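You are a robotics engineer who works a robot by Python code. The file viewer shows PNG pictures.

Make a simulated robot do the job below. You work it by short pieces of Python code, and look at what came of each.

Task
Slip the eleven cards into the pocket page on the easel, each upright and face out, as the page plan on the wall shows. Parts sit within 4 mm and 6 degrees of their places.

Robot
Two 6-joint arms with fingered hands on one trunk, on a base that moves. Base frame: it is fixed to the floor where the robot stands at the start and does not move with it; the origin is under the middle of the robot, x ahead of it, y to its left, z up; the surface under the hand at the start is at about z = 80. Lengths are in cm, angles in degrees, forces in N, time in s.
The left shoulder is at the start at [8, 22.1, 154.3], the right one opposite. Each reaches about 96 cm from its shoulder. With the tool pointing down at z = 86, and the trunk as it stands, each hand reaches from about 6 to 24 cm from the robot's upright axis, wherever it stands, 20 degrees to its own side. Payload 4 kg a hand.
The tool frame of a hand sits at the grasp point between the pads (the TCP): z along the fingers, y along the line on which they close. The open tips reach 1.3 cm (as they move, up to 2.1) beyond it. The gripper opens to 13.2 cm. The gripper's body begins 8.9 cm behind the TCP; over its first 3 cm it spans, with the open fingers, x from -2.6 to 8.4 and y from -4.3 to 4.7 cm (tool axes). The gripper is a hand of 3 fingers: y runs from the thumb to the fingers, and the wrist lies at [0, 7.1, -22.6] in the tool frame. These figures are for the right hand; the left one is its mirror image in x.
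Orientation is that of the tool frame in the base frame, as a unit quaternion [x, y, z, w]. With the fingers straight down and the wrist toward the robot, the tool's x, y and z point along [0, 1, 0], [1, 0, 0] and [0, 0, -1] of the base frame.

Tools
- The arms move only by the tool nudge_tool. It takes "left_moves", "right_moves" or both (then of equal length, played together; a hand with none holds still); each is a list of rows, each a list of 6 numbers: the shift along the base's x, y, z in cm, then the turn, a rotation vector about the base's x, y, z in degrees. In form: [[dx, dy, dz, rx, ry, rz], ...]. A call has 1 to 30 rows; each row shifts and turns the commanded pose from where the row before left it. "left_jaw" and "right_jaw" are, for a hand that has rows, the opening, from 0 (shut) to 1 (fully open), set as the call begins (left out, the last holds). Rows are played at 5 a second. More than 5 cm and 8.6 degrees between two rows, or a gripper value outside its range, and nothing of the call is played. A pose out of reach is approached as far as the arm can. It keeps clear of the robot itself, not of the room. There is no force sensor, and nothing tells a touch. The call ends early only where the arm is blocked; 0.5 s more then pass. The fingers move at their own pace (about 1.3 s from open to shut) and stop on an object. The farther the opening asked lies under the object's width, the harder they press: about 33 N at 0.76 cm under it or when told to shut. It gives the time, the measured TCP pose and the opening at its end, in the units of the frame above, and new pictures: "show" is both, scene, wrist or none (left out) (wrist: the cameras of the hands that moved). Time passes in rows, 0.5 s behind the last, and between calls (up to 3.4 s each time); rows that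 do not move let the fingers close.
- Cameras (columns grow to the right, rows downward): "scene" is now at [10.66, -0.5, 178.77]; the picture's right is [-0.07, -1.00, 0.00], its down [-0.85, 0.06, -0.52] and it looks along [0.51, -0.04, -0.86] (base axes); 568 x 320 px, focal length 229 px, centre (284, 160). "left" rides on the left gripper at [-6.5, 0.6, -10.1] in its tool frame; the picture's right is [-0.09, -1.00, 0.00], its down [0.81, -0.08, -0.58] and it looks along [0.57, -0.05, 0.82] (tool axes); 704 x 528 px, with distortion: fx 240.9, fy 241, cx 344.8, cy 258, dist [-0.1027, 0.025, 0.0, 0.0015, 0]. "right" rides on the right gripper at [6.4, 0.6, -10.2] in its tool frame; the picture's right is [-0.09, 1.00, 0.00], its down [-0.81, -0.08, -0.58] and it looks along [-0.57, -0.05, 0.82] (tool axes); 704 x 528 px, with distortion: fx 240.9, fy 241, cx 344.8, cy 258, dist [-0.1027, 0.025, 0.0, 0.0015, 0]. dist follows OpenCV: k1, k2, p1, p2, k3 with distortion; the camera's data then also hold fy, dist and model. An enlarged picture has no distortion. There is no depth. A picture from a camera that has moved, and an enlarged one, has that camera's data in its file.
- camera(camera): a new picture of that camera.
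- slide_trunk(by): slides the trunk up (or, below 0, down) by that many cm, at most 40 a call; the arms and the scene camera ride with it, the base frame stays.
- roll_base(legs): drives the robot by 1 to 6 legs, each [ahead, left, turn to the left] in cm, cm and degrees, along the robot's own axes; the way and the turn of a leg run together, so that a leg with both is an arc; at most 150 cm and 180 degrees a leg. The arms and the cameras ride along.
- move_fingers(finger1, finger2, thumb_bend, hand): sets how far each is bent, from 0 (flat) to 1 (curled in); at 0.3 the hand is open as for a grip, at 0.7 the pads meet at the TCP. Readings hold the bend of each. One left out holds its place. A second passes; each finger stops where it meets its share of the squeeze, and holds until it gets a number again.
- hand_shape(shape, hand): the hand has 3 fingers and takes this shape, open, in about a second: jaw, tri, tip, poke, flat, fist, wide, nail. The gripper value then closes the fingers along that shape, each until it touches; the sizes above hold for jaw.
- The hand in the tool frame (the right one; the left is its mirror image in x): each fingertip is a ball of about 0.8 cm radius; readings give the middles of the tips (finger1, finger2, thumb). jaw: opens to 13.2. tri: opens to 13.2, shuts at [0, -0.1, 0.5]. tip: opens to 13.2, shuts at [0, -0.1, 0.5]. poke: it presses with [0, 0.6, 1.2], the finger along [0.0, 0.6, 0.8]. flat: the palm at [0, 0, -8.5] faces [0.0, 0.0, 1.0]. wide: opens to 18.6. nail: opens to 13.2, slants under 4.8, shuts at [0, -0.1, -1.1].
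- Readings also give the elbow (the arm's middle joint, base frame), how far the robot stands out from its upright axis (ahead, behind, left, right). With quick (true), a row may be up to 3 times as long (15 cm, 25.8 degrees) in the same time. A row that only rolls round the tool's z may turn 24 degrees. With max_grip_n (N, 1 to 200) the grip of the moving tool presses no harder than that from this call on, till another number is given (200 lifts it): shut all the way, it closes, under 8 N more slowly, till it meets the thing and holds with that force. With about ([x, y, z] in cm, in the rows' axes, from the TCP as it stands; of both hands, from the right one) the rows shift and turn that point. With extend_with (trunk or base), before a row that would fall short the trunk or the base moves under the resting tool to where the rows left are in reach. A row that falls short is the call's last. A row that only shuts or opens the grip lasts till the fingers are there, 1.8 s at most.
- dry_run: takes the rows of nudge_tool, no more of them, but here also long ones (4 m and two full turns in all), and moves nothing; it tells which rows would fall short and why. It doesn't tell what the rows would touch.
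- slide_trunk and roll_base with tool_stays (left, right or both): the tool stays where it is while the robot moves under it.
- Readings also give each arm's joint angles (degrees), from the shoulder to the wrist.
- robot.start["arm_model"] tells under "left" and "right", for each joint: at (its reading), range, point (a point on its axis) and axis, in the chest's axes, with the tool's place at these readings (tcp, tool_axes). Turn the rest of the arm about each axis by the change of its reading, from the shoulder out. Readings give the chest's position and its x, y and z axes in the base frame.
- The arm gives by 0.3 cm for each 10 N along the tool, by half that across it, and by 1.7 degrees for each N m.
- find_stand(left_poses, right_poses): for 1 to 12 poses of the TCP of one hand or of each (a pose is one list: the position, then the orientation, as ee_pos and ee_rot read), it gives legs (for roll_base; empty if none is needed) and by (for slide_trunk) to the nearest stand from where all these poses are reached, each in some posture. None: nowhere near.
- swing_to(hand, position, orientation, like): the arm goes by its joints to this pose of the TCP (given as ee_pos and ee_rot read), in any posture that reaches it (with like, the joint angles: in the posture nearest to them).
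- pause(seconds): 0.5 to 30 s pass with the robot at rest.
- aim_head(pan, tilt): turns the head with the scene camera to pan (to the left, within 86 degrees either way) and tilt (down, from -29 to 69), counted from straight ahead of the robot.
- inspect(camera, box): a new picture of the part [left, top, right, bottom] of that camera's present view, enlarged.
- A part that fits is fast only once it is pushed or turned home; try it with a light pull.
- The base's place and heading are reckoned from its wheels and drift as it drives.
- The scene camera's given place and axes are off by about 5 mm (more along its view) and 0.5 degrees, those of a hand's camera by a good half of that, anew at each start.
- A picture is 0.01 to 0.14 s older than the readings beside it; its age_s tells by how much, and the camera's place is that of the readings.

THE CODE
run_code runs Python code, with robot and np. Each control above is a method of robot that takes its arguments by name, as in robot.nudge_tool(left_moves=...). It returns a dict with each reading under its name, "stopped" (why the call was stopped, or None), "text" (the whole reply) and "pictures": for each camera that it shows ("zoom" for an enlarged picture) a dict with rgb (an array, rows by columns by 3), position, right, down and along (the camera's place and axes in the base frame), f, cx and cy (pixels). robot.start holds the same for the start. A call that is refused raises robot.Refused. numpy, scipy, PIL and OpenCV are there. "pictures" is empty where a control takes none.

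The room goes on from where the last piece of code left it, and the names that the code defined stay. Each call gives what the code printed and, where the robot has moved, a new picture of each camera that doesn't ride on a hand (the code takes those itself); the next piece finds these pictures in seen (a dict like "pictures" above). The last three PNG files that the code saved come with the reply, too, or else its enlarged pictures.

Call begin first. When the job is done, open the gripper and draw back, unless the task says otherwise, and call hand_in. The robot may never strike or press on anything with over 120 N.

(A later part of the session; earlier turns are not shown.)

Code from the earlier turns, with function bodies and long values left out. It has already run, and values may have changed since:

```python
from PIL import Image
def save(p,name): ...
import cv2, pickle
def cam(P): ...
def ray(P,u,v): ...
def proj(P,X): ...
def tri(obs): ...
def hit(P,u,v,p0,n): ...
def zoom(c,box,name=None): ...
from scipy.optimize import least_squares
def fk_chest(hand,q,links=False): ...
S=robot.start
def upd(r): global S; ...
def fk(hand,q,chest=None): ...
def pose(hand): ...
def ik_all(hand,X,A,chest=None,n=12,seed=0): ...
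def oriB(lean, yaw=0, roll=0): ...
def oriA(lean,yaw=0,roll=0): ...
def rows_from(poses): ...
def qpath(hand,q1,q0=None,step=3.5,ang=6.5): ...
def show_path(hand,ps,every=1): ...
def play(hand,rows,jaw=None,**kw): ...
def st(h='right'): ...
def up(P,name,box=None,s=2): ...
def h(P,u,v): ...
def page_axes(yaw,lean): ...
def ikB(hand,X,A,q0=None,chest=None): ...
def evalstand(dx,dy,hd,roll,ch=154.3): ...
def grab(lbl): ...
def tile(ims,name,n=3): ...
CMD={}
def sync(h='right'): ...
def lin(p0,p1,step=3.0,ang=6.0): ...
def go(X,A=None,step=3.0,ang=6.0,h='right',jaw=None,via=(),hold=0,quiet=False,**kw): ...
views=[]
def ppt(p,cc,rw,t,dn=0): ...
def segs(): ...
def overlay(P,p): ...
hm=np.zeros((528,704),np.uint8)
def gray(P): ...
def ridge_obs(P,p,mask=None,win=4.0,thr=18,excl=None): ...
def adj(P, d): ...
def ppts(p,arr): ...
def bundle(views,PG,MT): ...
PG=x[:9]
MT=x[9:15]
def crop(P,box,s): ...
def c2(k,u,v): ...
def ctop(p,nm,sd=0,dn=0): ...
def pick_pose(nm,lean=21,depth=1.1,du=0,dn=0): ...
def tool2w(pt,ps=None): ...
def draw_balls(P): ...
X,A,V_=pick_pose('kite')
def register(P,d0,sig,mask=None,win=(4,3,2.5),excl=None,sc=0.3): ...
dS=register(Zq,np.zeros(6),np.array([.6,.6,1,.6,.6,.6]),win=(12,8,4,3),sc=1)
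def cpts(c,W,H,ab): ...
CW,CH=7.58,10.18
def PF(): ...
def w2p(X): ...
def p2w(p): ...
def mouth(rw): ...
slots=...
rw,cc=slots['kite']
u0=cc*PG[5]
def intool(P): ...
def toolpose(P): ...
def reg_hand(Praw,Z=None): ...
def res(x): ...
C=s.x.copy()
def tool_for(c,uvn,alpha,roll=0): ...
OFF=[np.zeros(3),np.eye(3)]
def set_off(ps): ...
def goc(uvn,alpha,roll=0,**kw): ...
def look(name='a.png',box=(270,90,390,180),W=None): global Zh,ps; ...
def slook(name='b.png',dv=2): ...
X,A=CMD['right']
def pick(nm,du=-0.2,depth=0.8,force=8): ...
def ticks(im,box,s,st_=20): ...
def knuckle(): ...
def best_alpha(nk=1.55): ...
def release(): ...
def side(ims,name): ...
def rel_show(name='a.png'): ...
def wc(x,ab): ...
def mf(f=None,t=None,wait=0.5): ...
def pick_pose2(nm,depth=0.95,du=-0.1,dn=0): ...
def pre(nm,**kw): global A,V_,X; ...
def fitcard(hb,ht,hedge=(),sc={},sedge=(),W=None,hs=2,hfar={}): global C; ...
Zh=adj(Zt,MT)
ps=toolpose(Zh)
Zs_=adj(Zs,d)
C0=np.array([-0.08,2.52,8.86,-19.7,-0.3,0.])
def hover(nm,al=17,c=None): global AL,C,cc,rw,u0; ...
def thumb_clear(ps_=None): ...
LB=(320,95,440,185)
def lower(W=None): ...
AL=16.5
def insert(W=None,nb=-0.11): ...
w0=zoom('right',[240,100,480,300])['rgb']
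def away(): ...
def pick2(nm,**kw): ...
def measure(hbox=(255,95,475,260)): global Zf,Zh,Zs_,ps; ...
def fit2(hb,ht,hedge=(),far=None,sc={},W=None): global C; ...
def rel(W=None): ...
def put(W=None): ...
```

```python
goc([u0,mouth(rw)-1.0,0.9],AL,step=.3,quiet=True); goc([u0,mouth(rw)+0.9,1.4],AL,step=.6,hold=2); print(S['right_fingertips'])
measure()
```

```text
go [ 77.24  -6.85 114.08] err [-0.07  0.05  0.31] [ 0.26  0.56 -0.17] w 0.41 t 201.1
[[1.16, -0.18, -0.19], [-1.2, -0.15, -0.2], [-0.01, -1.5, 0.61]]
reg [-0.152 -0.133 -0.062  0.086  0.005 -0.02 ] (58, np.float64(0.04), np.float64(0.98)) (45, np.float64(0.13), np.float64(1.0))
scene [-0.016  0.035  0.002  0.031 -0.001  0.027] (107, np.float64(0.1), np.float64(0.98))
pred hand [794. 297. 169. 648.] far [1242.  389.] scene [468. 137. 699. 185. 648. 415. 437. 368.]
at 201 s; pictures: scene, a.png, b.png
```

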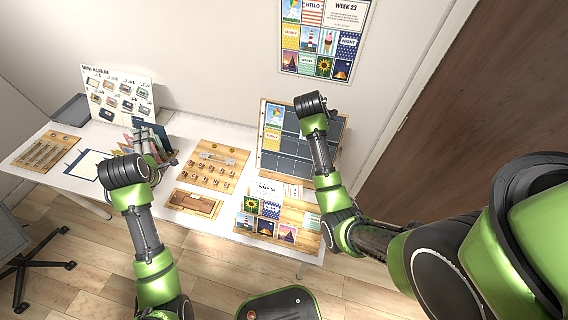

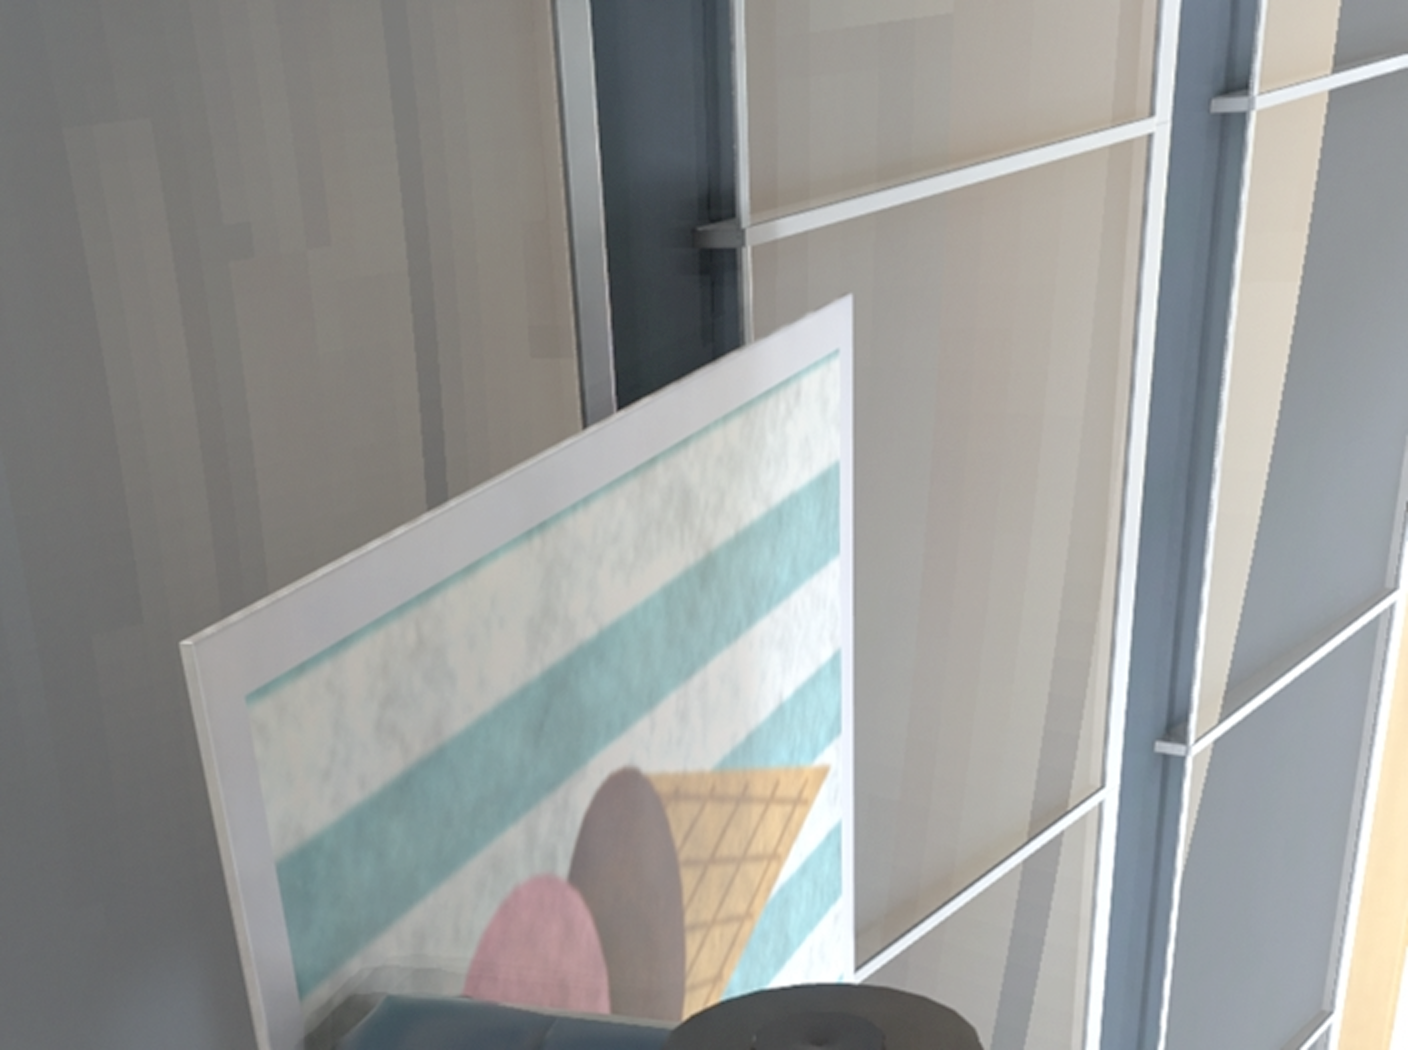

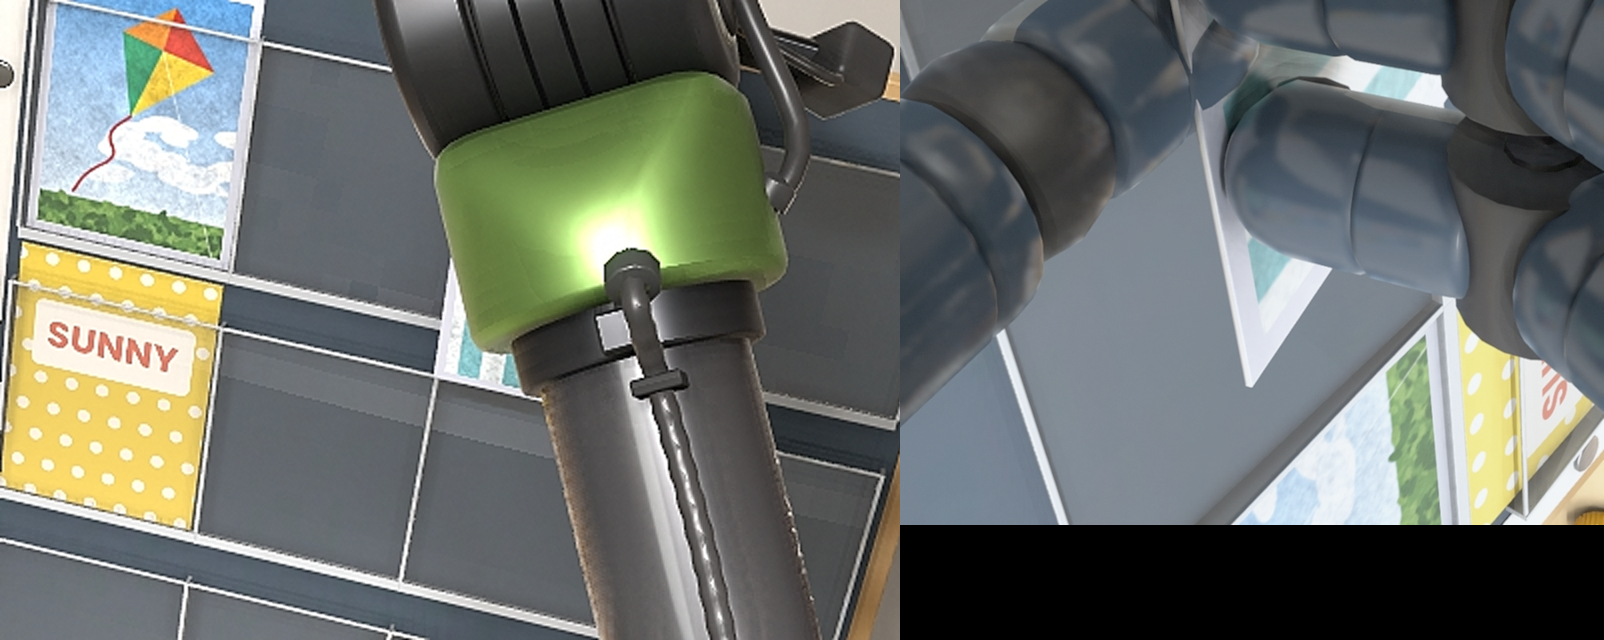

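```python
def reg_hand(Praw,Z=None,W=None):
    Pa=adj(Praw,MT)
    def cmask(P,grow):
        m=np.zeros(P['rgb'].shape[:2],np.uint8)
        if HELD:
            ab=[(a,0) for a in np.linspace(-1,1,9)]+[(1,b) for b in np.linspace(0,1,9)]+[(a,1) for a in np.linspace(1,-1,9)]
            cv2.fillPoly(m,[proj(intool(P),cpts(C,WNOW,CH,ab)).round().astype(np.int32)],1); m=cv2.dilate(m,np.ones((grow,grow),np.uint8))
        return m
    d=register(Pa,np.zeros(6),np.array([.15,.15,.15,.15,.15,.15]),hm|cmask(Praw,9),win=(3,2.5)); i1=register.info
    if Z is not None:
        d=register(adj(Z,MT),d,np.array([.08,.08,.06,.1,.1,.1]),cmask(Z,35),win=(9,7),sc=1.0)
    if VERB: print('reg',d,i1,register.info)
    return d
HELD=True; WNOW=CW; VERB=False
def put(W=None,dep=1.0):
    set_off(ps); goc([u0,mouth(rw)+0.7,0.4],AL,step=.5,quiet=True)
    for k in range(4):
        goc([u0,mouth(rw)+0.3,0.02],AL,step=.4,hold=2,quiet=True); im0=look(None,W=W,box=LB); e=rel(W); set_off(ps)
        if abs(e[:,0].mean())<.06 and np.abs(e[:,2]-.02).max()<.1: break
    else: raise RuntimeError('not aligned')
    ims=[im0]
    for v,n in ((-.25,-.09),(-.65,-.15),(-dep,-.17)):
        for k in range(3):
            goc([u0,mouth(rw)+v,n],AL,step=.2,hold=2,quiet=True); im=look(None,W=W,box=LB); e=rel(W); set_off(ps)
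            if e[:,2].mean()<n+.06 and abs(e[:,0].mean())<.12: break
        ims.append(im)
    print('thumb clear',thumb_clear(),S['right_fingertips'])
    side([i[100:560,130:560] for i in ims],'a.png'); save(zoom('right',[240,100,480,300]),'b.png')
fit2((851,294),(187,643),[('T',262,1040),('B',853,975)],(1250,386),{'BL':(434,377)})
AL=16; put()
```

```text
C [  0.068   3.293   8.681 -25.307  -0.144  -0.214] res [-0.2 -0.  -0.3  0.1 -0.2  0.1 -0.3  0.1 -0.6 -0.1]
card L,R [-3.917  0.672  1.897  3.663  0.668  1.875]
card L,R [-3.79   0.29   0.048  3.79   0.301  0.032]
card L,R [-3.759 -0.186 -0.23   3.821 -0.194 -0.183]
card L,R [-3.791 -0.564 -0.14   3.788 -0.544 -0.16 ]
card L,R [-3.781 -1.131 -0.109  3.799 -1.145 -0.138]
thumb clear [0.48 0.58 0.67 0.76 0.86 1.54 1.66 1.79] [[1.16, -0.18, -0.19], [-1.2, -0.15, -0.2], [-0.01, -1.5, 0.61]]
at 206 s; pictures: scene, a.png, b.png
```

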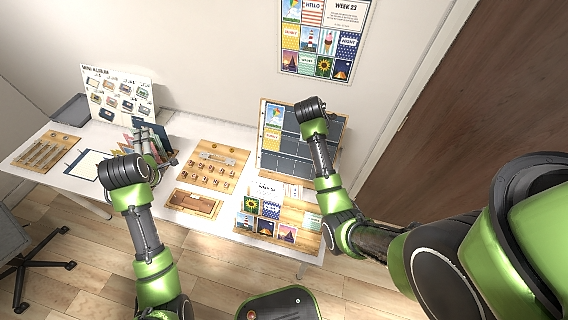

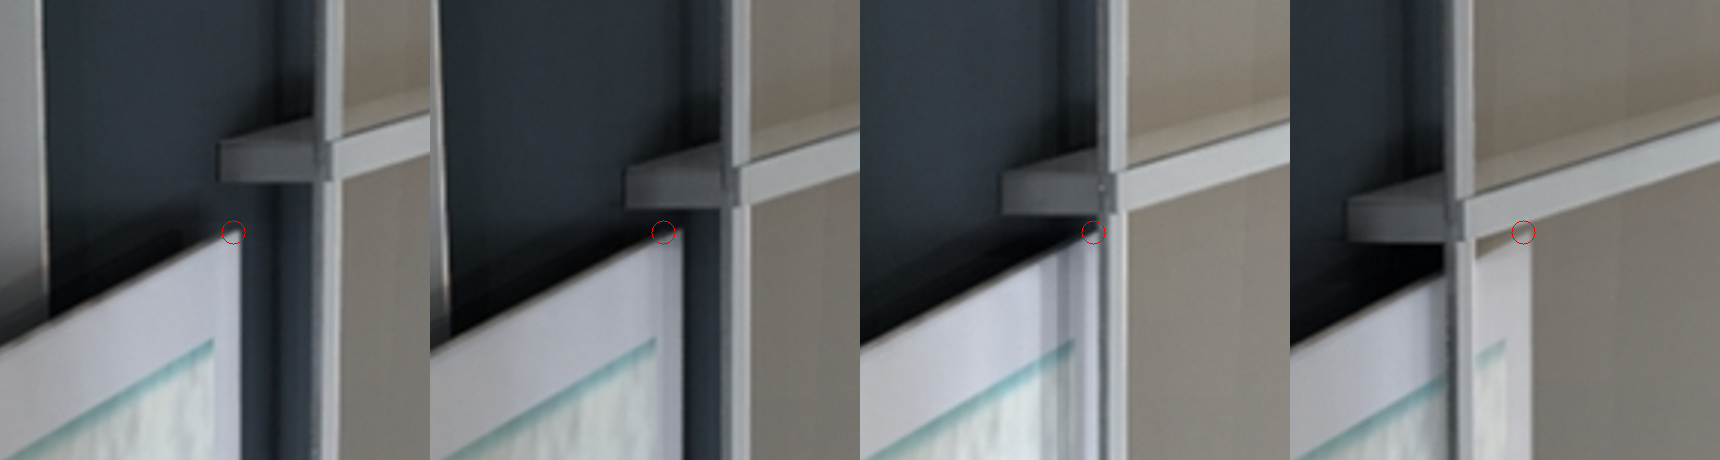

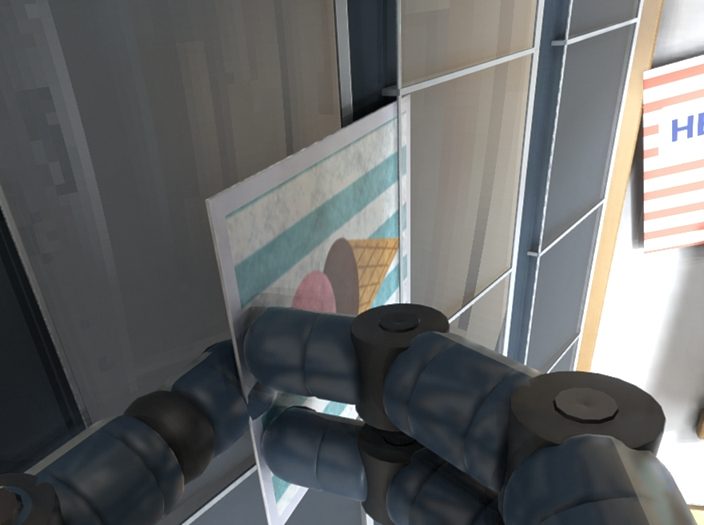

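```python
def letgo(t=0.655,name='c.png'):
    mf(None,t); w0=zoom('right',[240,100,480,300]); print('thumb clear',thumb_clear()); save(w0,name)
letgo()
```

```text
None 0.655 [[1.16, -0.18, -0.19], [-1.2, -0.15, -0.2], [-0.01, -1.91, 0.46]] [0.76, 0.76, 0.66] 0.7
thumb clear [0.26 0.36 0.47 0.58 1.25 1.39 1.52 1.66]
at 208 s; pictures: scene, c.png
```

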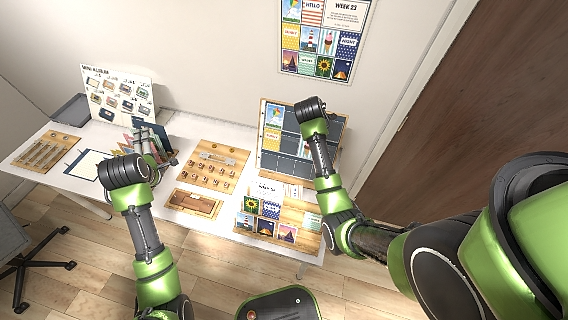

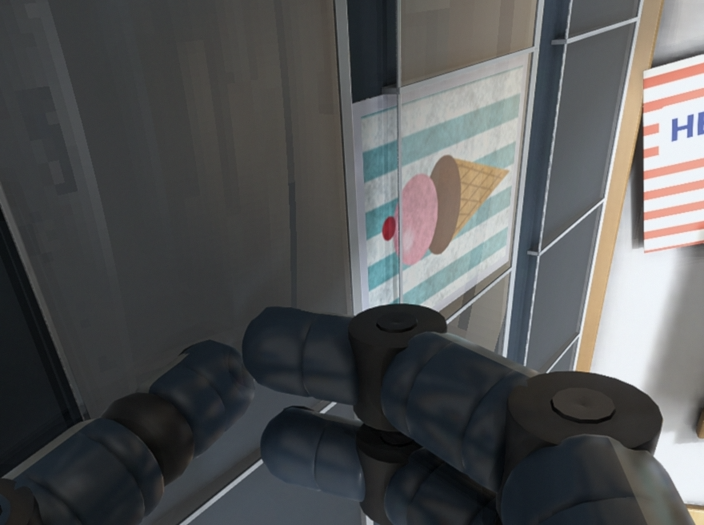

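```python
RAW=intool(views[0])
def rawpx(ab): return proj(RAW,cpts(C,WNOW,CH,ab))[0]
def pick2(nm,depth=1.15,**kw):
    global HELD
    upd(robot.nudge_tool(right_moves=[[0]*6],max_grip_n=8))
    i0=pre(nm,depth=depth,**kw); mf(0.757,0.72); i1=zoom('right',[240,100,480,300])['rgb']
    go(X+V_*2.4,A,step=0.8,quiet=True); go(X+V_*12,A,step=2,hold=1,quiet=True); print(S['right_fingertips'])
    tile([i0,i1],'c.png',2); HELD=True
def measure():
    global Zh,ps,Zs_,Zf,LB
    b,t,f=rawpx((1,0)),rawpx((1,1)),rawpx((-1,1)); LB=(b[0]-51,b[1]-42,b[0]+69,b[1]+48)
    y0=max(0,min(b[1],t[1])-36); x0=min(t[0]-25,b[0]-86)
    Pw=robot.camera(camera='right')['pictures']['right']; Z=zoom('right',[x0,y0,x0+160,y0+120])
    d=reg_hand(Pw,Z); Zh=adj(adj(Z,MT),d); ps=toolpose(Zh)
    im=cv2.resize(Z['rgb'],None,fx=2,fy=2,interpolation=cv2.INTER_CUBIC)
    im=(255*(im/255.)**0.7).astype(np.uint8); Image.fromarray(im).save('a.png')
    Zs=slook(None,dv=3); d2=register(Zs,dS,np.array([.15,.15,.3,.2,.2,.2]),win=(6,4,3),sc=1); print('scene',(d2-dS).round(2),register.info); Zs_=adj(Zs,d2)
    Zf=adj(adj(zoom('right',[f[0]-60,f[1]-60,f[0]+60,f[1]+30]),MT),d)
    side([cv2.resize(Zs['rgb'],None,fx=2,fy=2,interpolation=cv2.INTER_CUBIC)[:,:900],(255*(Zf['rgb']/255.)**0.7).astype(np.uint8)],'b.png')
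    print('pred hand',(proj(Zh,tool2w(cpts(C,WNOW,CH,[(1,0),(1,1)]),ps))*2+.5).round().ravel(),'far',(proj(Zf,tool2w(cpts(C,WNOW,CH,[(-1,1)]),ps))+[900,0]).round().ravel(),'scene',(proj(Zs_,tool2w(cpts(C,WNOW,CH,[(-1,1),(1,1),(1,0),(-1,0)]),ps))*2+.5).round().ravel())
def hover(nm,al=16.5,c=None):
    global C,rw,cc,u0,AL
    C=(C0 if c is None else c).copy(); rw,cc=slots[nm]; u0=cc*PG[5]; AL=al; OFF[0]=np.zeros(3); OFF[1]=np.eye(3)
    Xa,Aa=tool_for(C,[u0,mouth(rw)+2.5,5],AL); go(Xa,Aa,quiet=True)
    goc([u0,mouth(rw)+0.9,1.5],AL,step=1.2,quiet=True)
    upd(robot.nudge_tool(right_moves=[[0]*6]*4,max_grip_n=3)); print(S['right_fingertips'])
    measure()
C0=np.array([0,2.6,8.65,-21,0,0.]); WNOW=15.6
away(); pick2('week'); hover('week',14)
```

```text
0.705 0.595 [[1.2, 0.74, 0.46], [-1.2, 0.81, 0.4], [0.0, -2.64, 0.37]] [0.7, 0.7, 0.59] 2.13
go [58.37  6.25 90.56] err [-0.02 -0.08  0.24] [0.14 0.13 0.03] w 2.19 t 216.4
0.757 0.72 [[1.21, 0.03, 0.08], [-1.19, 0.0, -0.15], [0.0, -1.19, 0.58]] [0.74, 0.75, 0.69] 0.29
[[1.18, -0.02, -0.1], [-1.19, 0.0, -0.15], [0.0, -1.19, 0.58]]
[[1.26, 0.11, 0.02], [-1.32, 0.02, -0.05], [0.0, -1.19, 0.58]]
scene [-0.01  0.01 -0.06  0.01 -0.02  0.02] (43, np.float64(0.05), np.float64(0.93))
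pred hand [995. 507. 270. 332.] far [1255.  342.] scene [363.  55. 879. 154. 792. 438. 320. 340.]
at 226 s; pictures: scene, c.png, a.png, b.png
```

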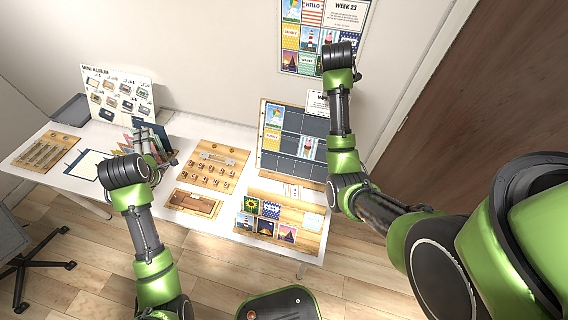

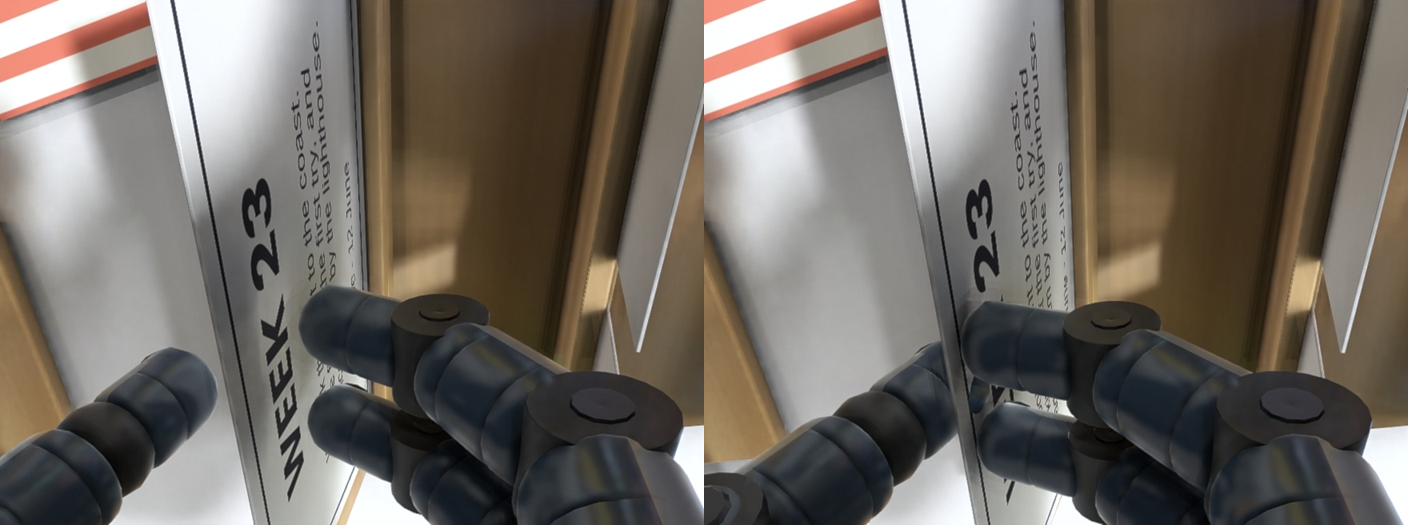

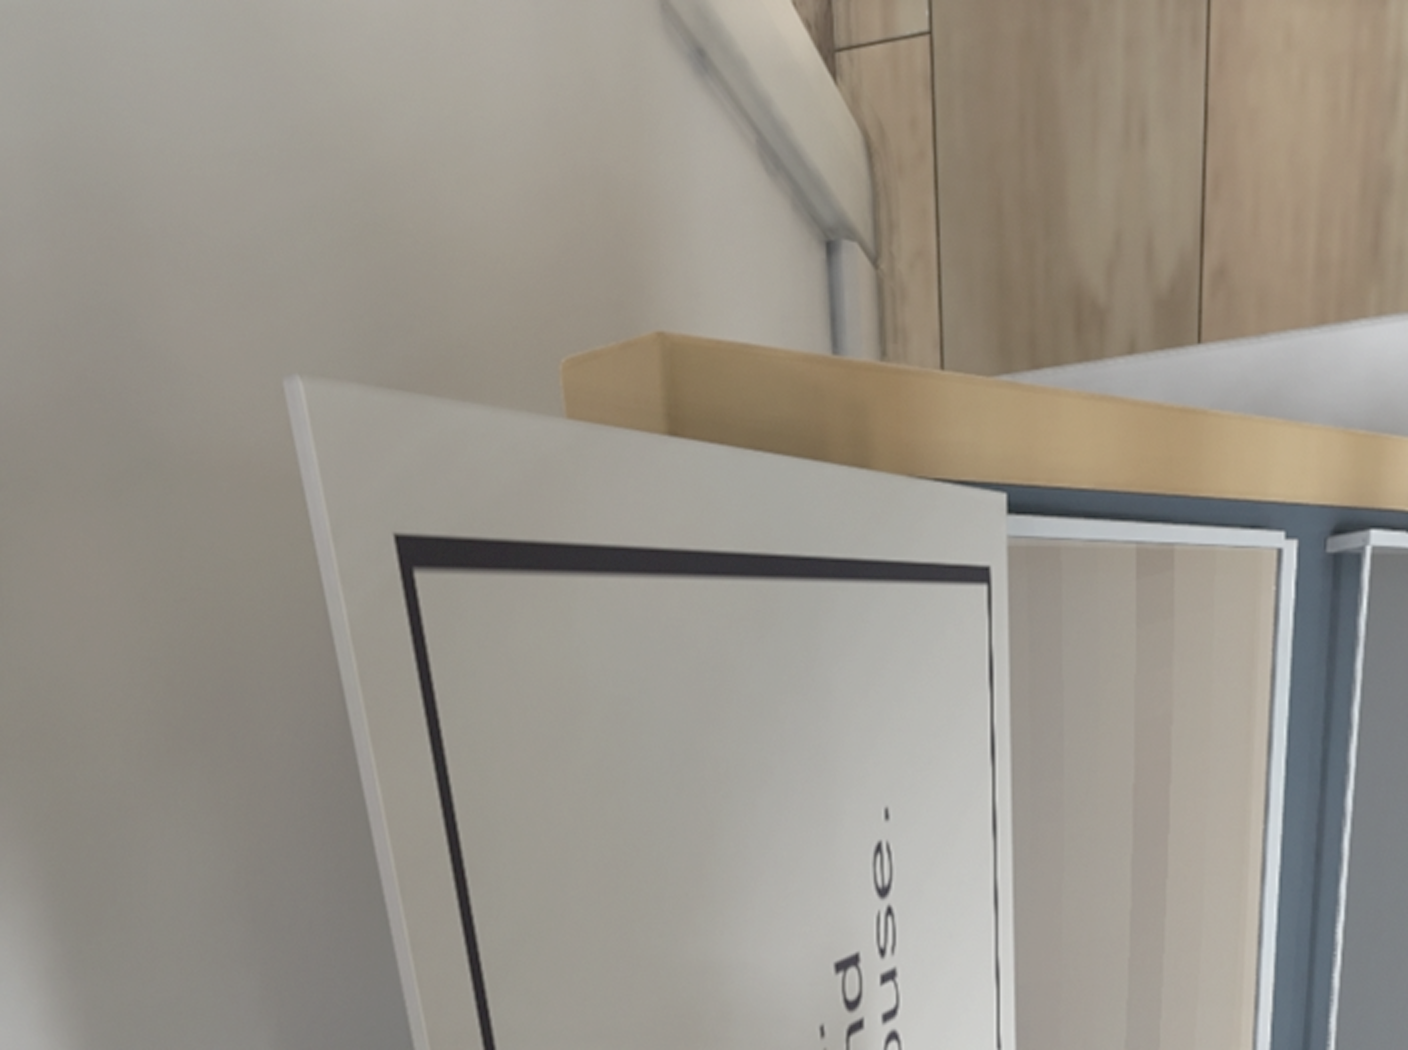

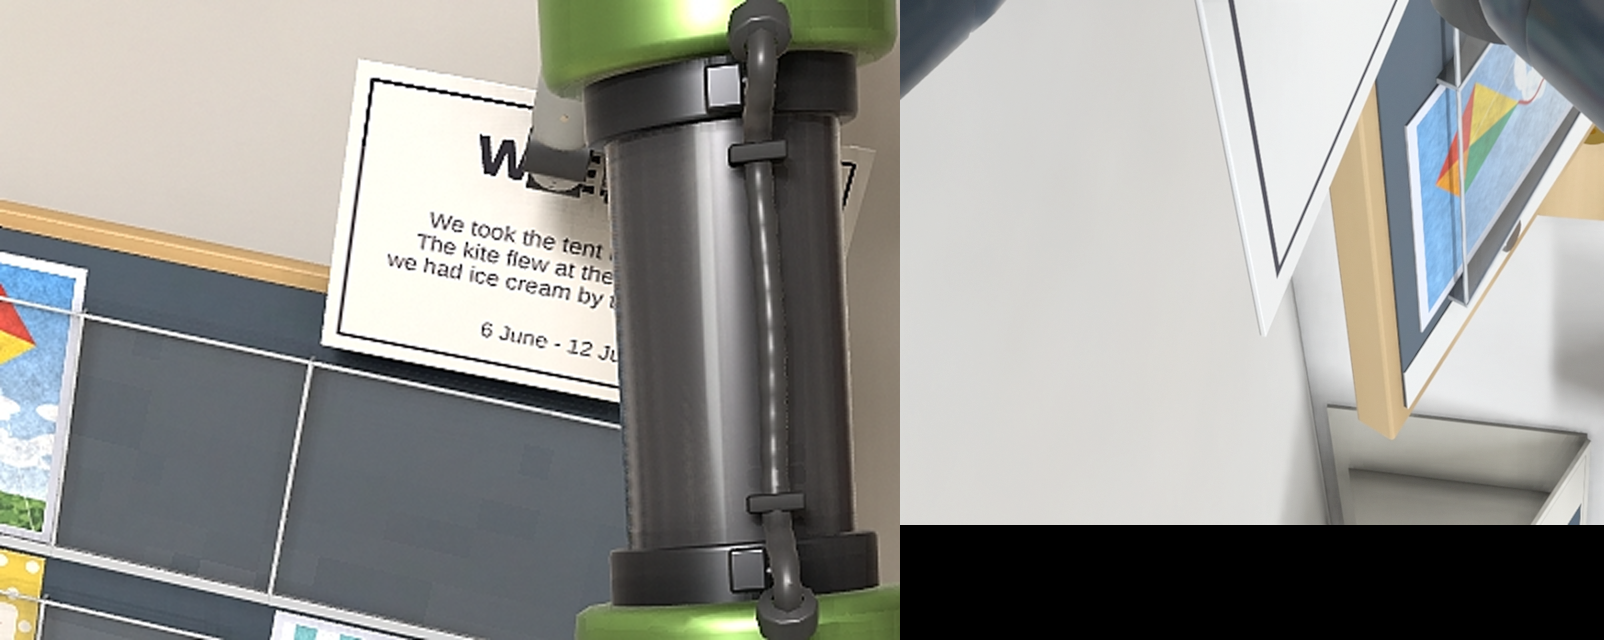

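```python
for W in (15.5,15.55,15.6,15.65,15.7):
    try: print(W); fit2((1005,492),(292,376),[('T',419,1040),('B',1014,1040)],(1264,336),{'TL':(359,58),'TR':(875,150),'BL':(321,343)},W=W)
    except AssertionError: pass
```

```text
15.5
C [  0.112   2.649   8.584 -20.721   1.378   0.304] res [ 0.   0.2 -0.4  0.1  0.5  0.4  0.  -0.1  1.   0.4 -0.2  0.1 -0.5 -0. ]
card L,R [-7.522  1.18   1.692  7.974  1.458  1.906]
15.55
C [  0.09    2.651   8.61  -20.77    1.371   0.307] res [-0.   0.1 -0.4  0.  -0.   0.5 -0.   0.1  0.5  0.5 -0.2  0.2 -0.5 -0. ]
card L,R [-7.569  1.158  1.678  7.977  1.435  1.893]
15.6
C [  0.068   2.653   8.637 -20.82    1.363   0.309] res [-0.   0.  -0.4  0.  -0.5  0.5 -0.   0.3  0.   0.6 -0.3  0.2 -0.5  0. ]
card L,R [-7.616  1.136  1.665  7.98   1.412  1.88 ]
15.65
C [  0.046   2.655   8.663 -20.869   1.356   0.312] res [-0.  -0.  -0.4 -0.  -1.1  0.6 -0.   0.5 -0.5  0.7 -0.4  0.2 -0.5  0. ]
card L,R [-7.662  1.114  1.651  7.984  1.388  1.867]
15.7
C [  0.024   2.657   8.689 -20.918   1.349   0.314] res [-0.1 -0.1 -0.3 -0.1 -1.6  0.7 -0.1  0.7 -1.   0.8 -0.4  0.3 -0.5  0.1]
card L,R [-7.709  1.092  1.638  7.987  1.365  1.853]
at 226 s; pictures: none, as the robot has not moved
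```

```python
WNOW=15.58
fit2((1005,492),(292,376),[('T',419,1040),('B',1014,1040)],(1264,336),{'TL':(359,58),'TR':(875,150),'BL':(321,343)},W=WNOW)
def put(W=None,dep=1.0,stop=False):
    W=WNOW
    set_off(ps); goc([u0,mouth(rw)+0.7,0.4],AL,step=.5,quiet=True)
    for k in range(4):
        goc([u0,mouth(rw)+0.3,0.04],AL,step=.4,hold=2,quiet=True); im0=look(None,W=W,box=LB); e=rel(W); set_off(ps)
        if abs(e[:,0].mean())<.06 and np.abs(e[:,2]-.04).max()<.1: break
    else: raise RuntimeError('not aligned')
    ims=[im0]
    if stop: Image.fromarray(im0).save('a.png'); slook('b.png'); return
    for v,n in ((-.25,-.06),(-.65,-.13),(-dep,-.15)):
        for k in range(3):
            goc([u0,mouth(rw)+v,n],AL,step=.2,hold=2,quiet=True); im=look(None,W=W,box=LB); e=rel(W); set_off(ps)
            if e[:,2].mean()<n+.06 and abs(e[:,0].mean())<.12: break
        ims.append(im)
    print('thumb clear',thumb_clear(),S['right_fingertips'])
    side([i[100:560,130:560] for i in ims],'a.png'); side([zoom('right',[240,100,480,300])['rgb'],slook(None)['rgb']],'b.png')
put(stop=True)
```

```text
C [  0.077   2.652   8.626 -20.8     1.366   0.308] res [-0.   0.1 -0.4  0.  -0.3  0.5 -0.   0.2  0.2  0.6 -0.3  0.2 -0.5  0. ]
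card L,R [-7.597  1.145  1.67   7.979  1.421  1.885]
card L,R [-7.859  0.164 -0.051  7.721  0.156  0.019]
card L,R [-7.78   0.368 -0.026  7.8    0.362  0.054]
at 229 s; pictures: scene, a.png, b.png
```

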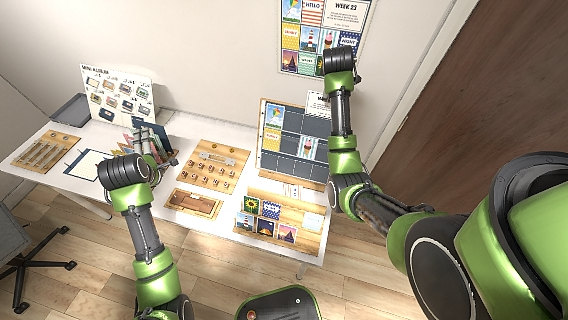

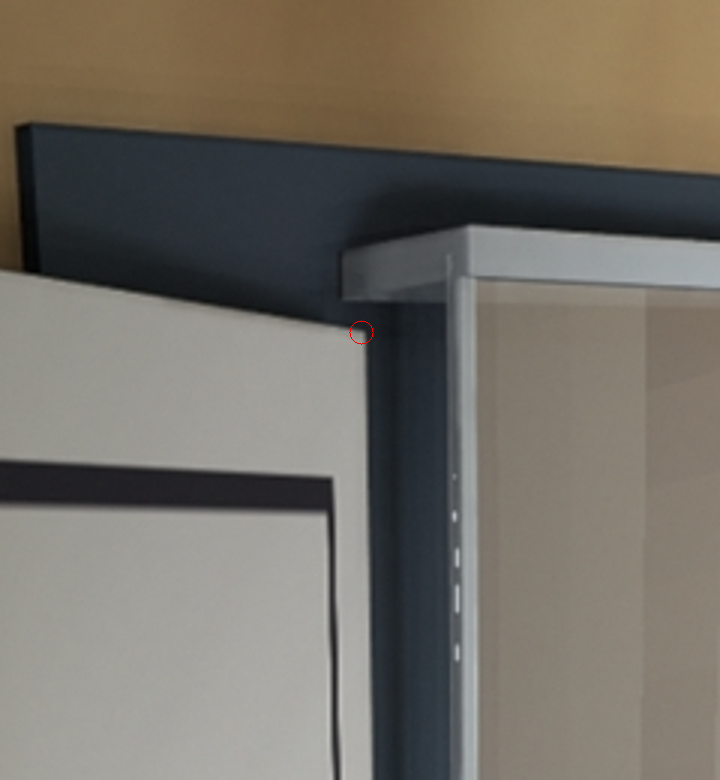

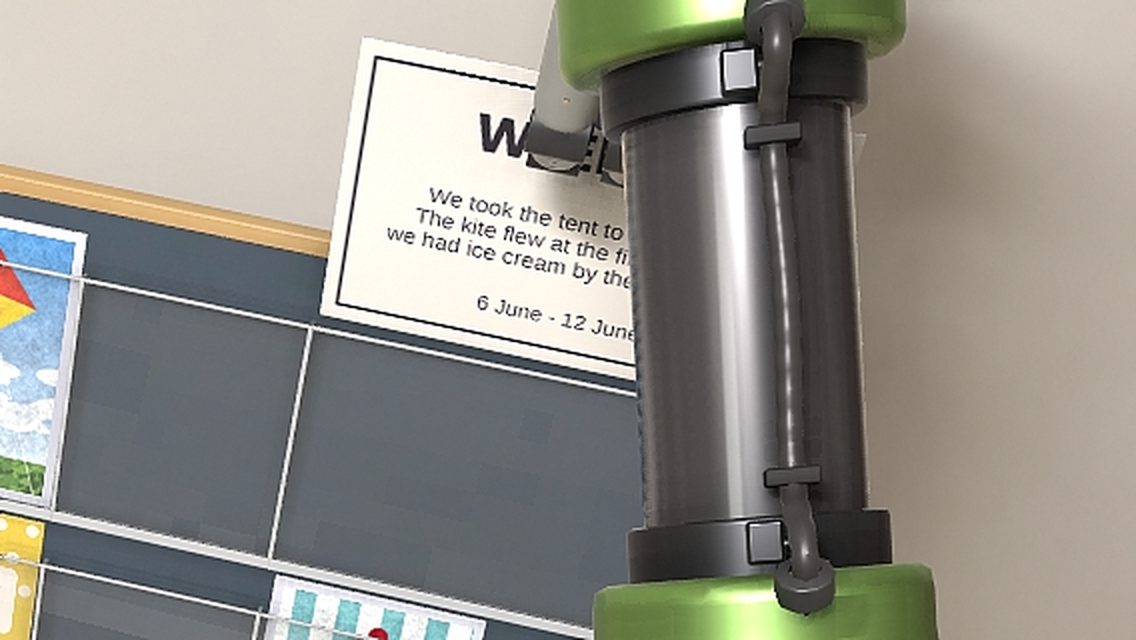

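```python
def put(dep=1.0,steps=None):
    W=WNOW
    set_off(ps); goc([u0,mouth(rw)+0.7,0.4],AL,step=.5,ang=2,quiet=True)
    for k in range(4):
        goc([u0,mouth(rw)+0.3,0.04],AL,step=.4,hold=2,quiet=True); im0=look(None,W=W,box=LB); e=rel(W); set_off(ps)
        if abs(e[:,0].mean())<.06 and np.abs(e[:,2]-.04).max()<.1: break
    else: raise RuntimeError('not aligned')
    ims=[im0]
    for v,n in steps or ((-.25,-.06),(-.65,-.13),(-dep,-.15)):
        for k in range(3):
            goc([u0,mouth(rw)+v,n],AL,step=.2,hold=2,quiet=True); im=look(None,W=W,box=LB); e=rel(W); set_off(ps)
            if e[:,2].mean()<n+.06 and abs(e[:,0].mean())<.12: break
        ims.append(im)
    print('thumb clear',thumb_clear(),S['right_fingertips'])
    side([i[100:560,130:560] for i in ims[-4:]],'a.png'); side([zoom('right',[240,100,480,300])['rgb'],slook(None)['rgb']],'b.png')
AL=9.5; put(steps=((-.25,-.03),(-.8,-.08),(-1.3,-.12),(-1.7,-.14)))
```

```text
card L,R [-7.77   0.275  0.071  7.809  0.21   0.023]
card L,R [-7.823 -0.325  0.012  7.757 -0.289  0.004]
card L,R [-7.735 -0.669 -0.15   7.845 -0.636 -0.166]
card L,R [-7.806 -1.299 -0.119  7.774 -1.231 -0.108]
card L,R [-7.775 -1.786 -0.143  7.805 -1.867 -0.218]
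thumb clear [-0.05 -0.09 -0.14 -0.19 -0.23 -0.28 -0.32 -0.37] [[1.26, 0.11, 0.02], [-1.32, 0.02, -0.05], [0.0, -1.19, 0.58]]
at 235 s; pictures: scene, a.png, b.png
```

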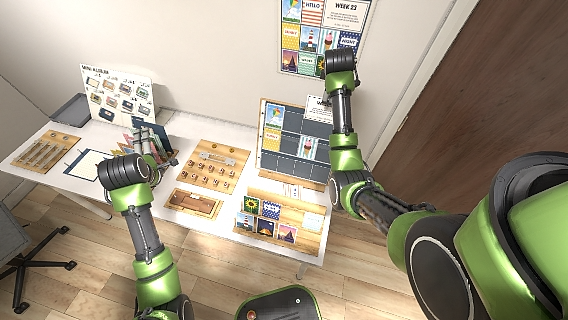

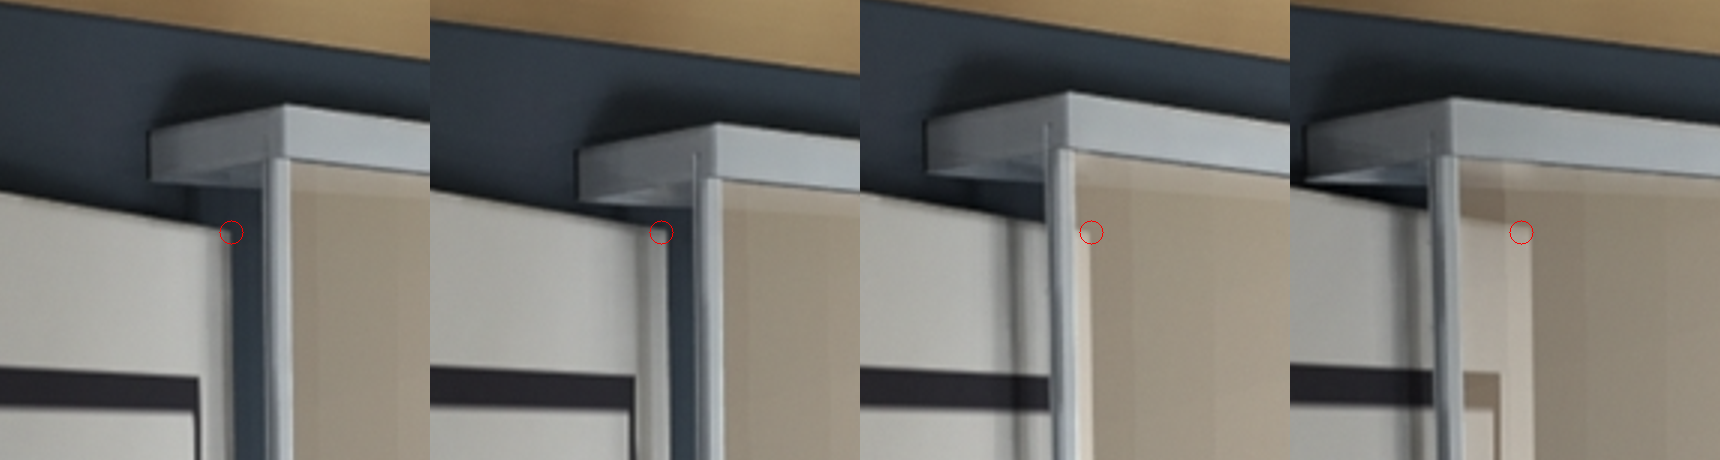

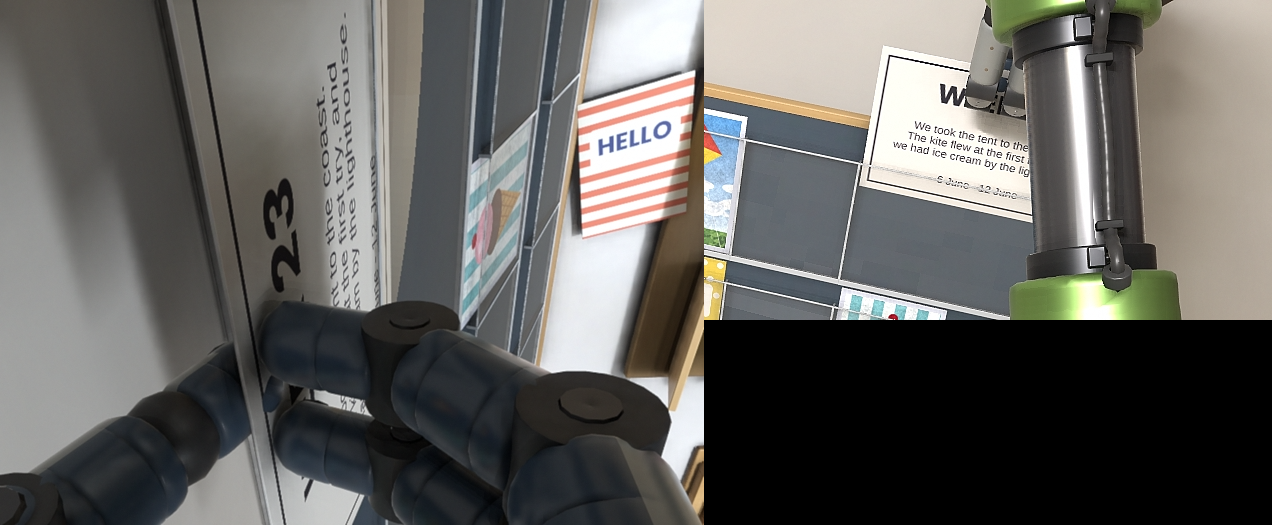

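```python
mf(None,0.655); side([zoom('right',[240,60,480,260])['rgb'],slook(None,dv=-2)['rgb']],'a.png')
```

```text
None 0.655 [[1.15, 0.0, -0.04], [-1.24, -0.1, 0.01], [-0.03, -1.92, 0.62]] [0.74, 0.74, 0.66] 0.81
at 237 s; pictures: scene, a.png
```

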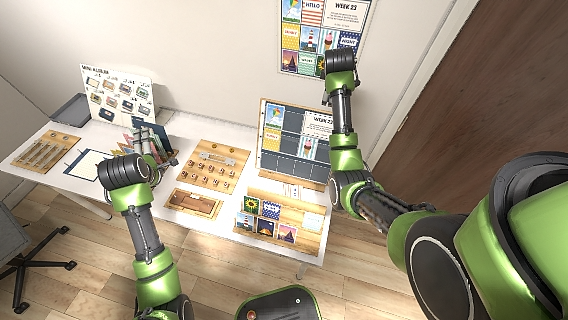

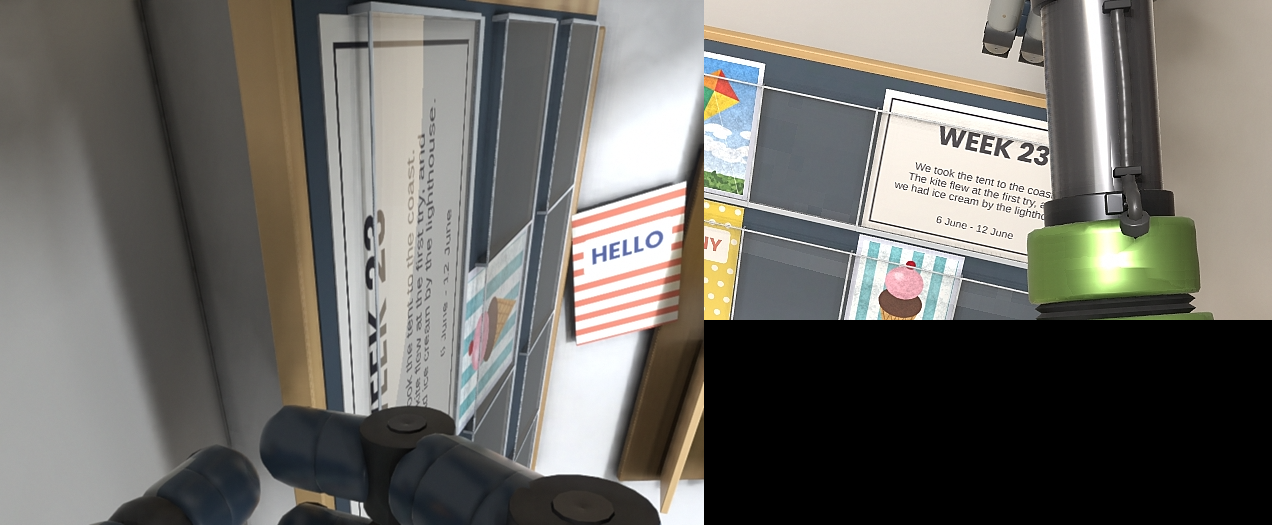

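```python
WNOW=CW; away(); pick2('night'); hover('night',17)
```

```text
0.705 0.595 [[1.19, 0.71, 0.46], [-1.27, 0.81, 0.48], [-0.03, -2.71, 0.34]] [0.7, 0.7, 0.59] 2.09
go [50.74  2.2  90.67] err [-0.04 -0.11  0.35] [ 0.05  0.05 -0.29] w 2.16 t 245.6
0.757 0.72 [[1.19, -0.11, -0.06], [-1.24, -0.1, -0.2], [-0.01, -1.47, 0.57]] [0.75, 0.75, 0.69] 0.34
[[1.19, -0.11, -0.06], [-1.24, -0.1, -0.2], [-0.01, -1.47, 0.57]]
[[1.19, 0.06, -0.12], [-1.24, -0.1, -0.06], [-0.01, -1.47, 0.57]]
scene [-0.02  0.01 -0.    0.01  0.   -0.05] (70, np.float64(0.08), np.float64(0.96))
pred hand [832. 337. 245. 706.] far [1255.  345.] scene [499. 132. 736. 183. 662. 414. 445. 364.]
at 255 s; pictures: scene, c.png, a.png, b.png
```

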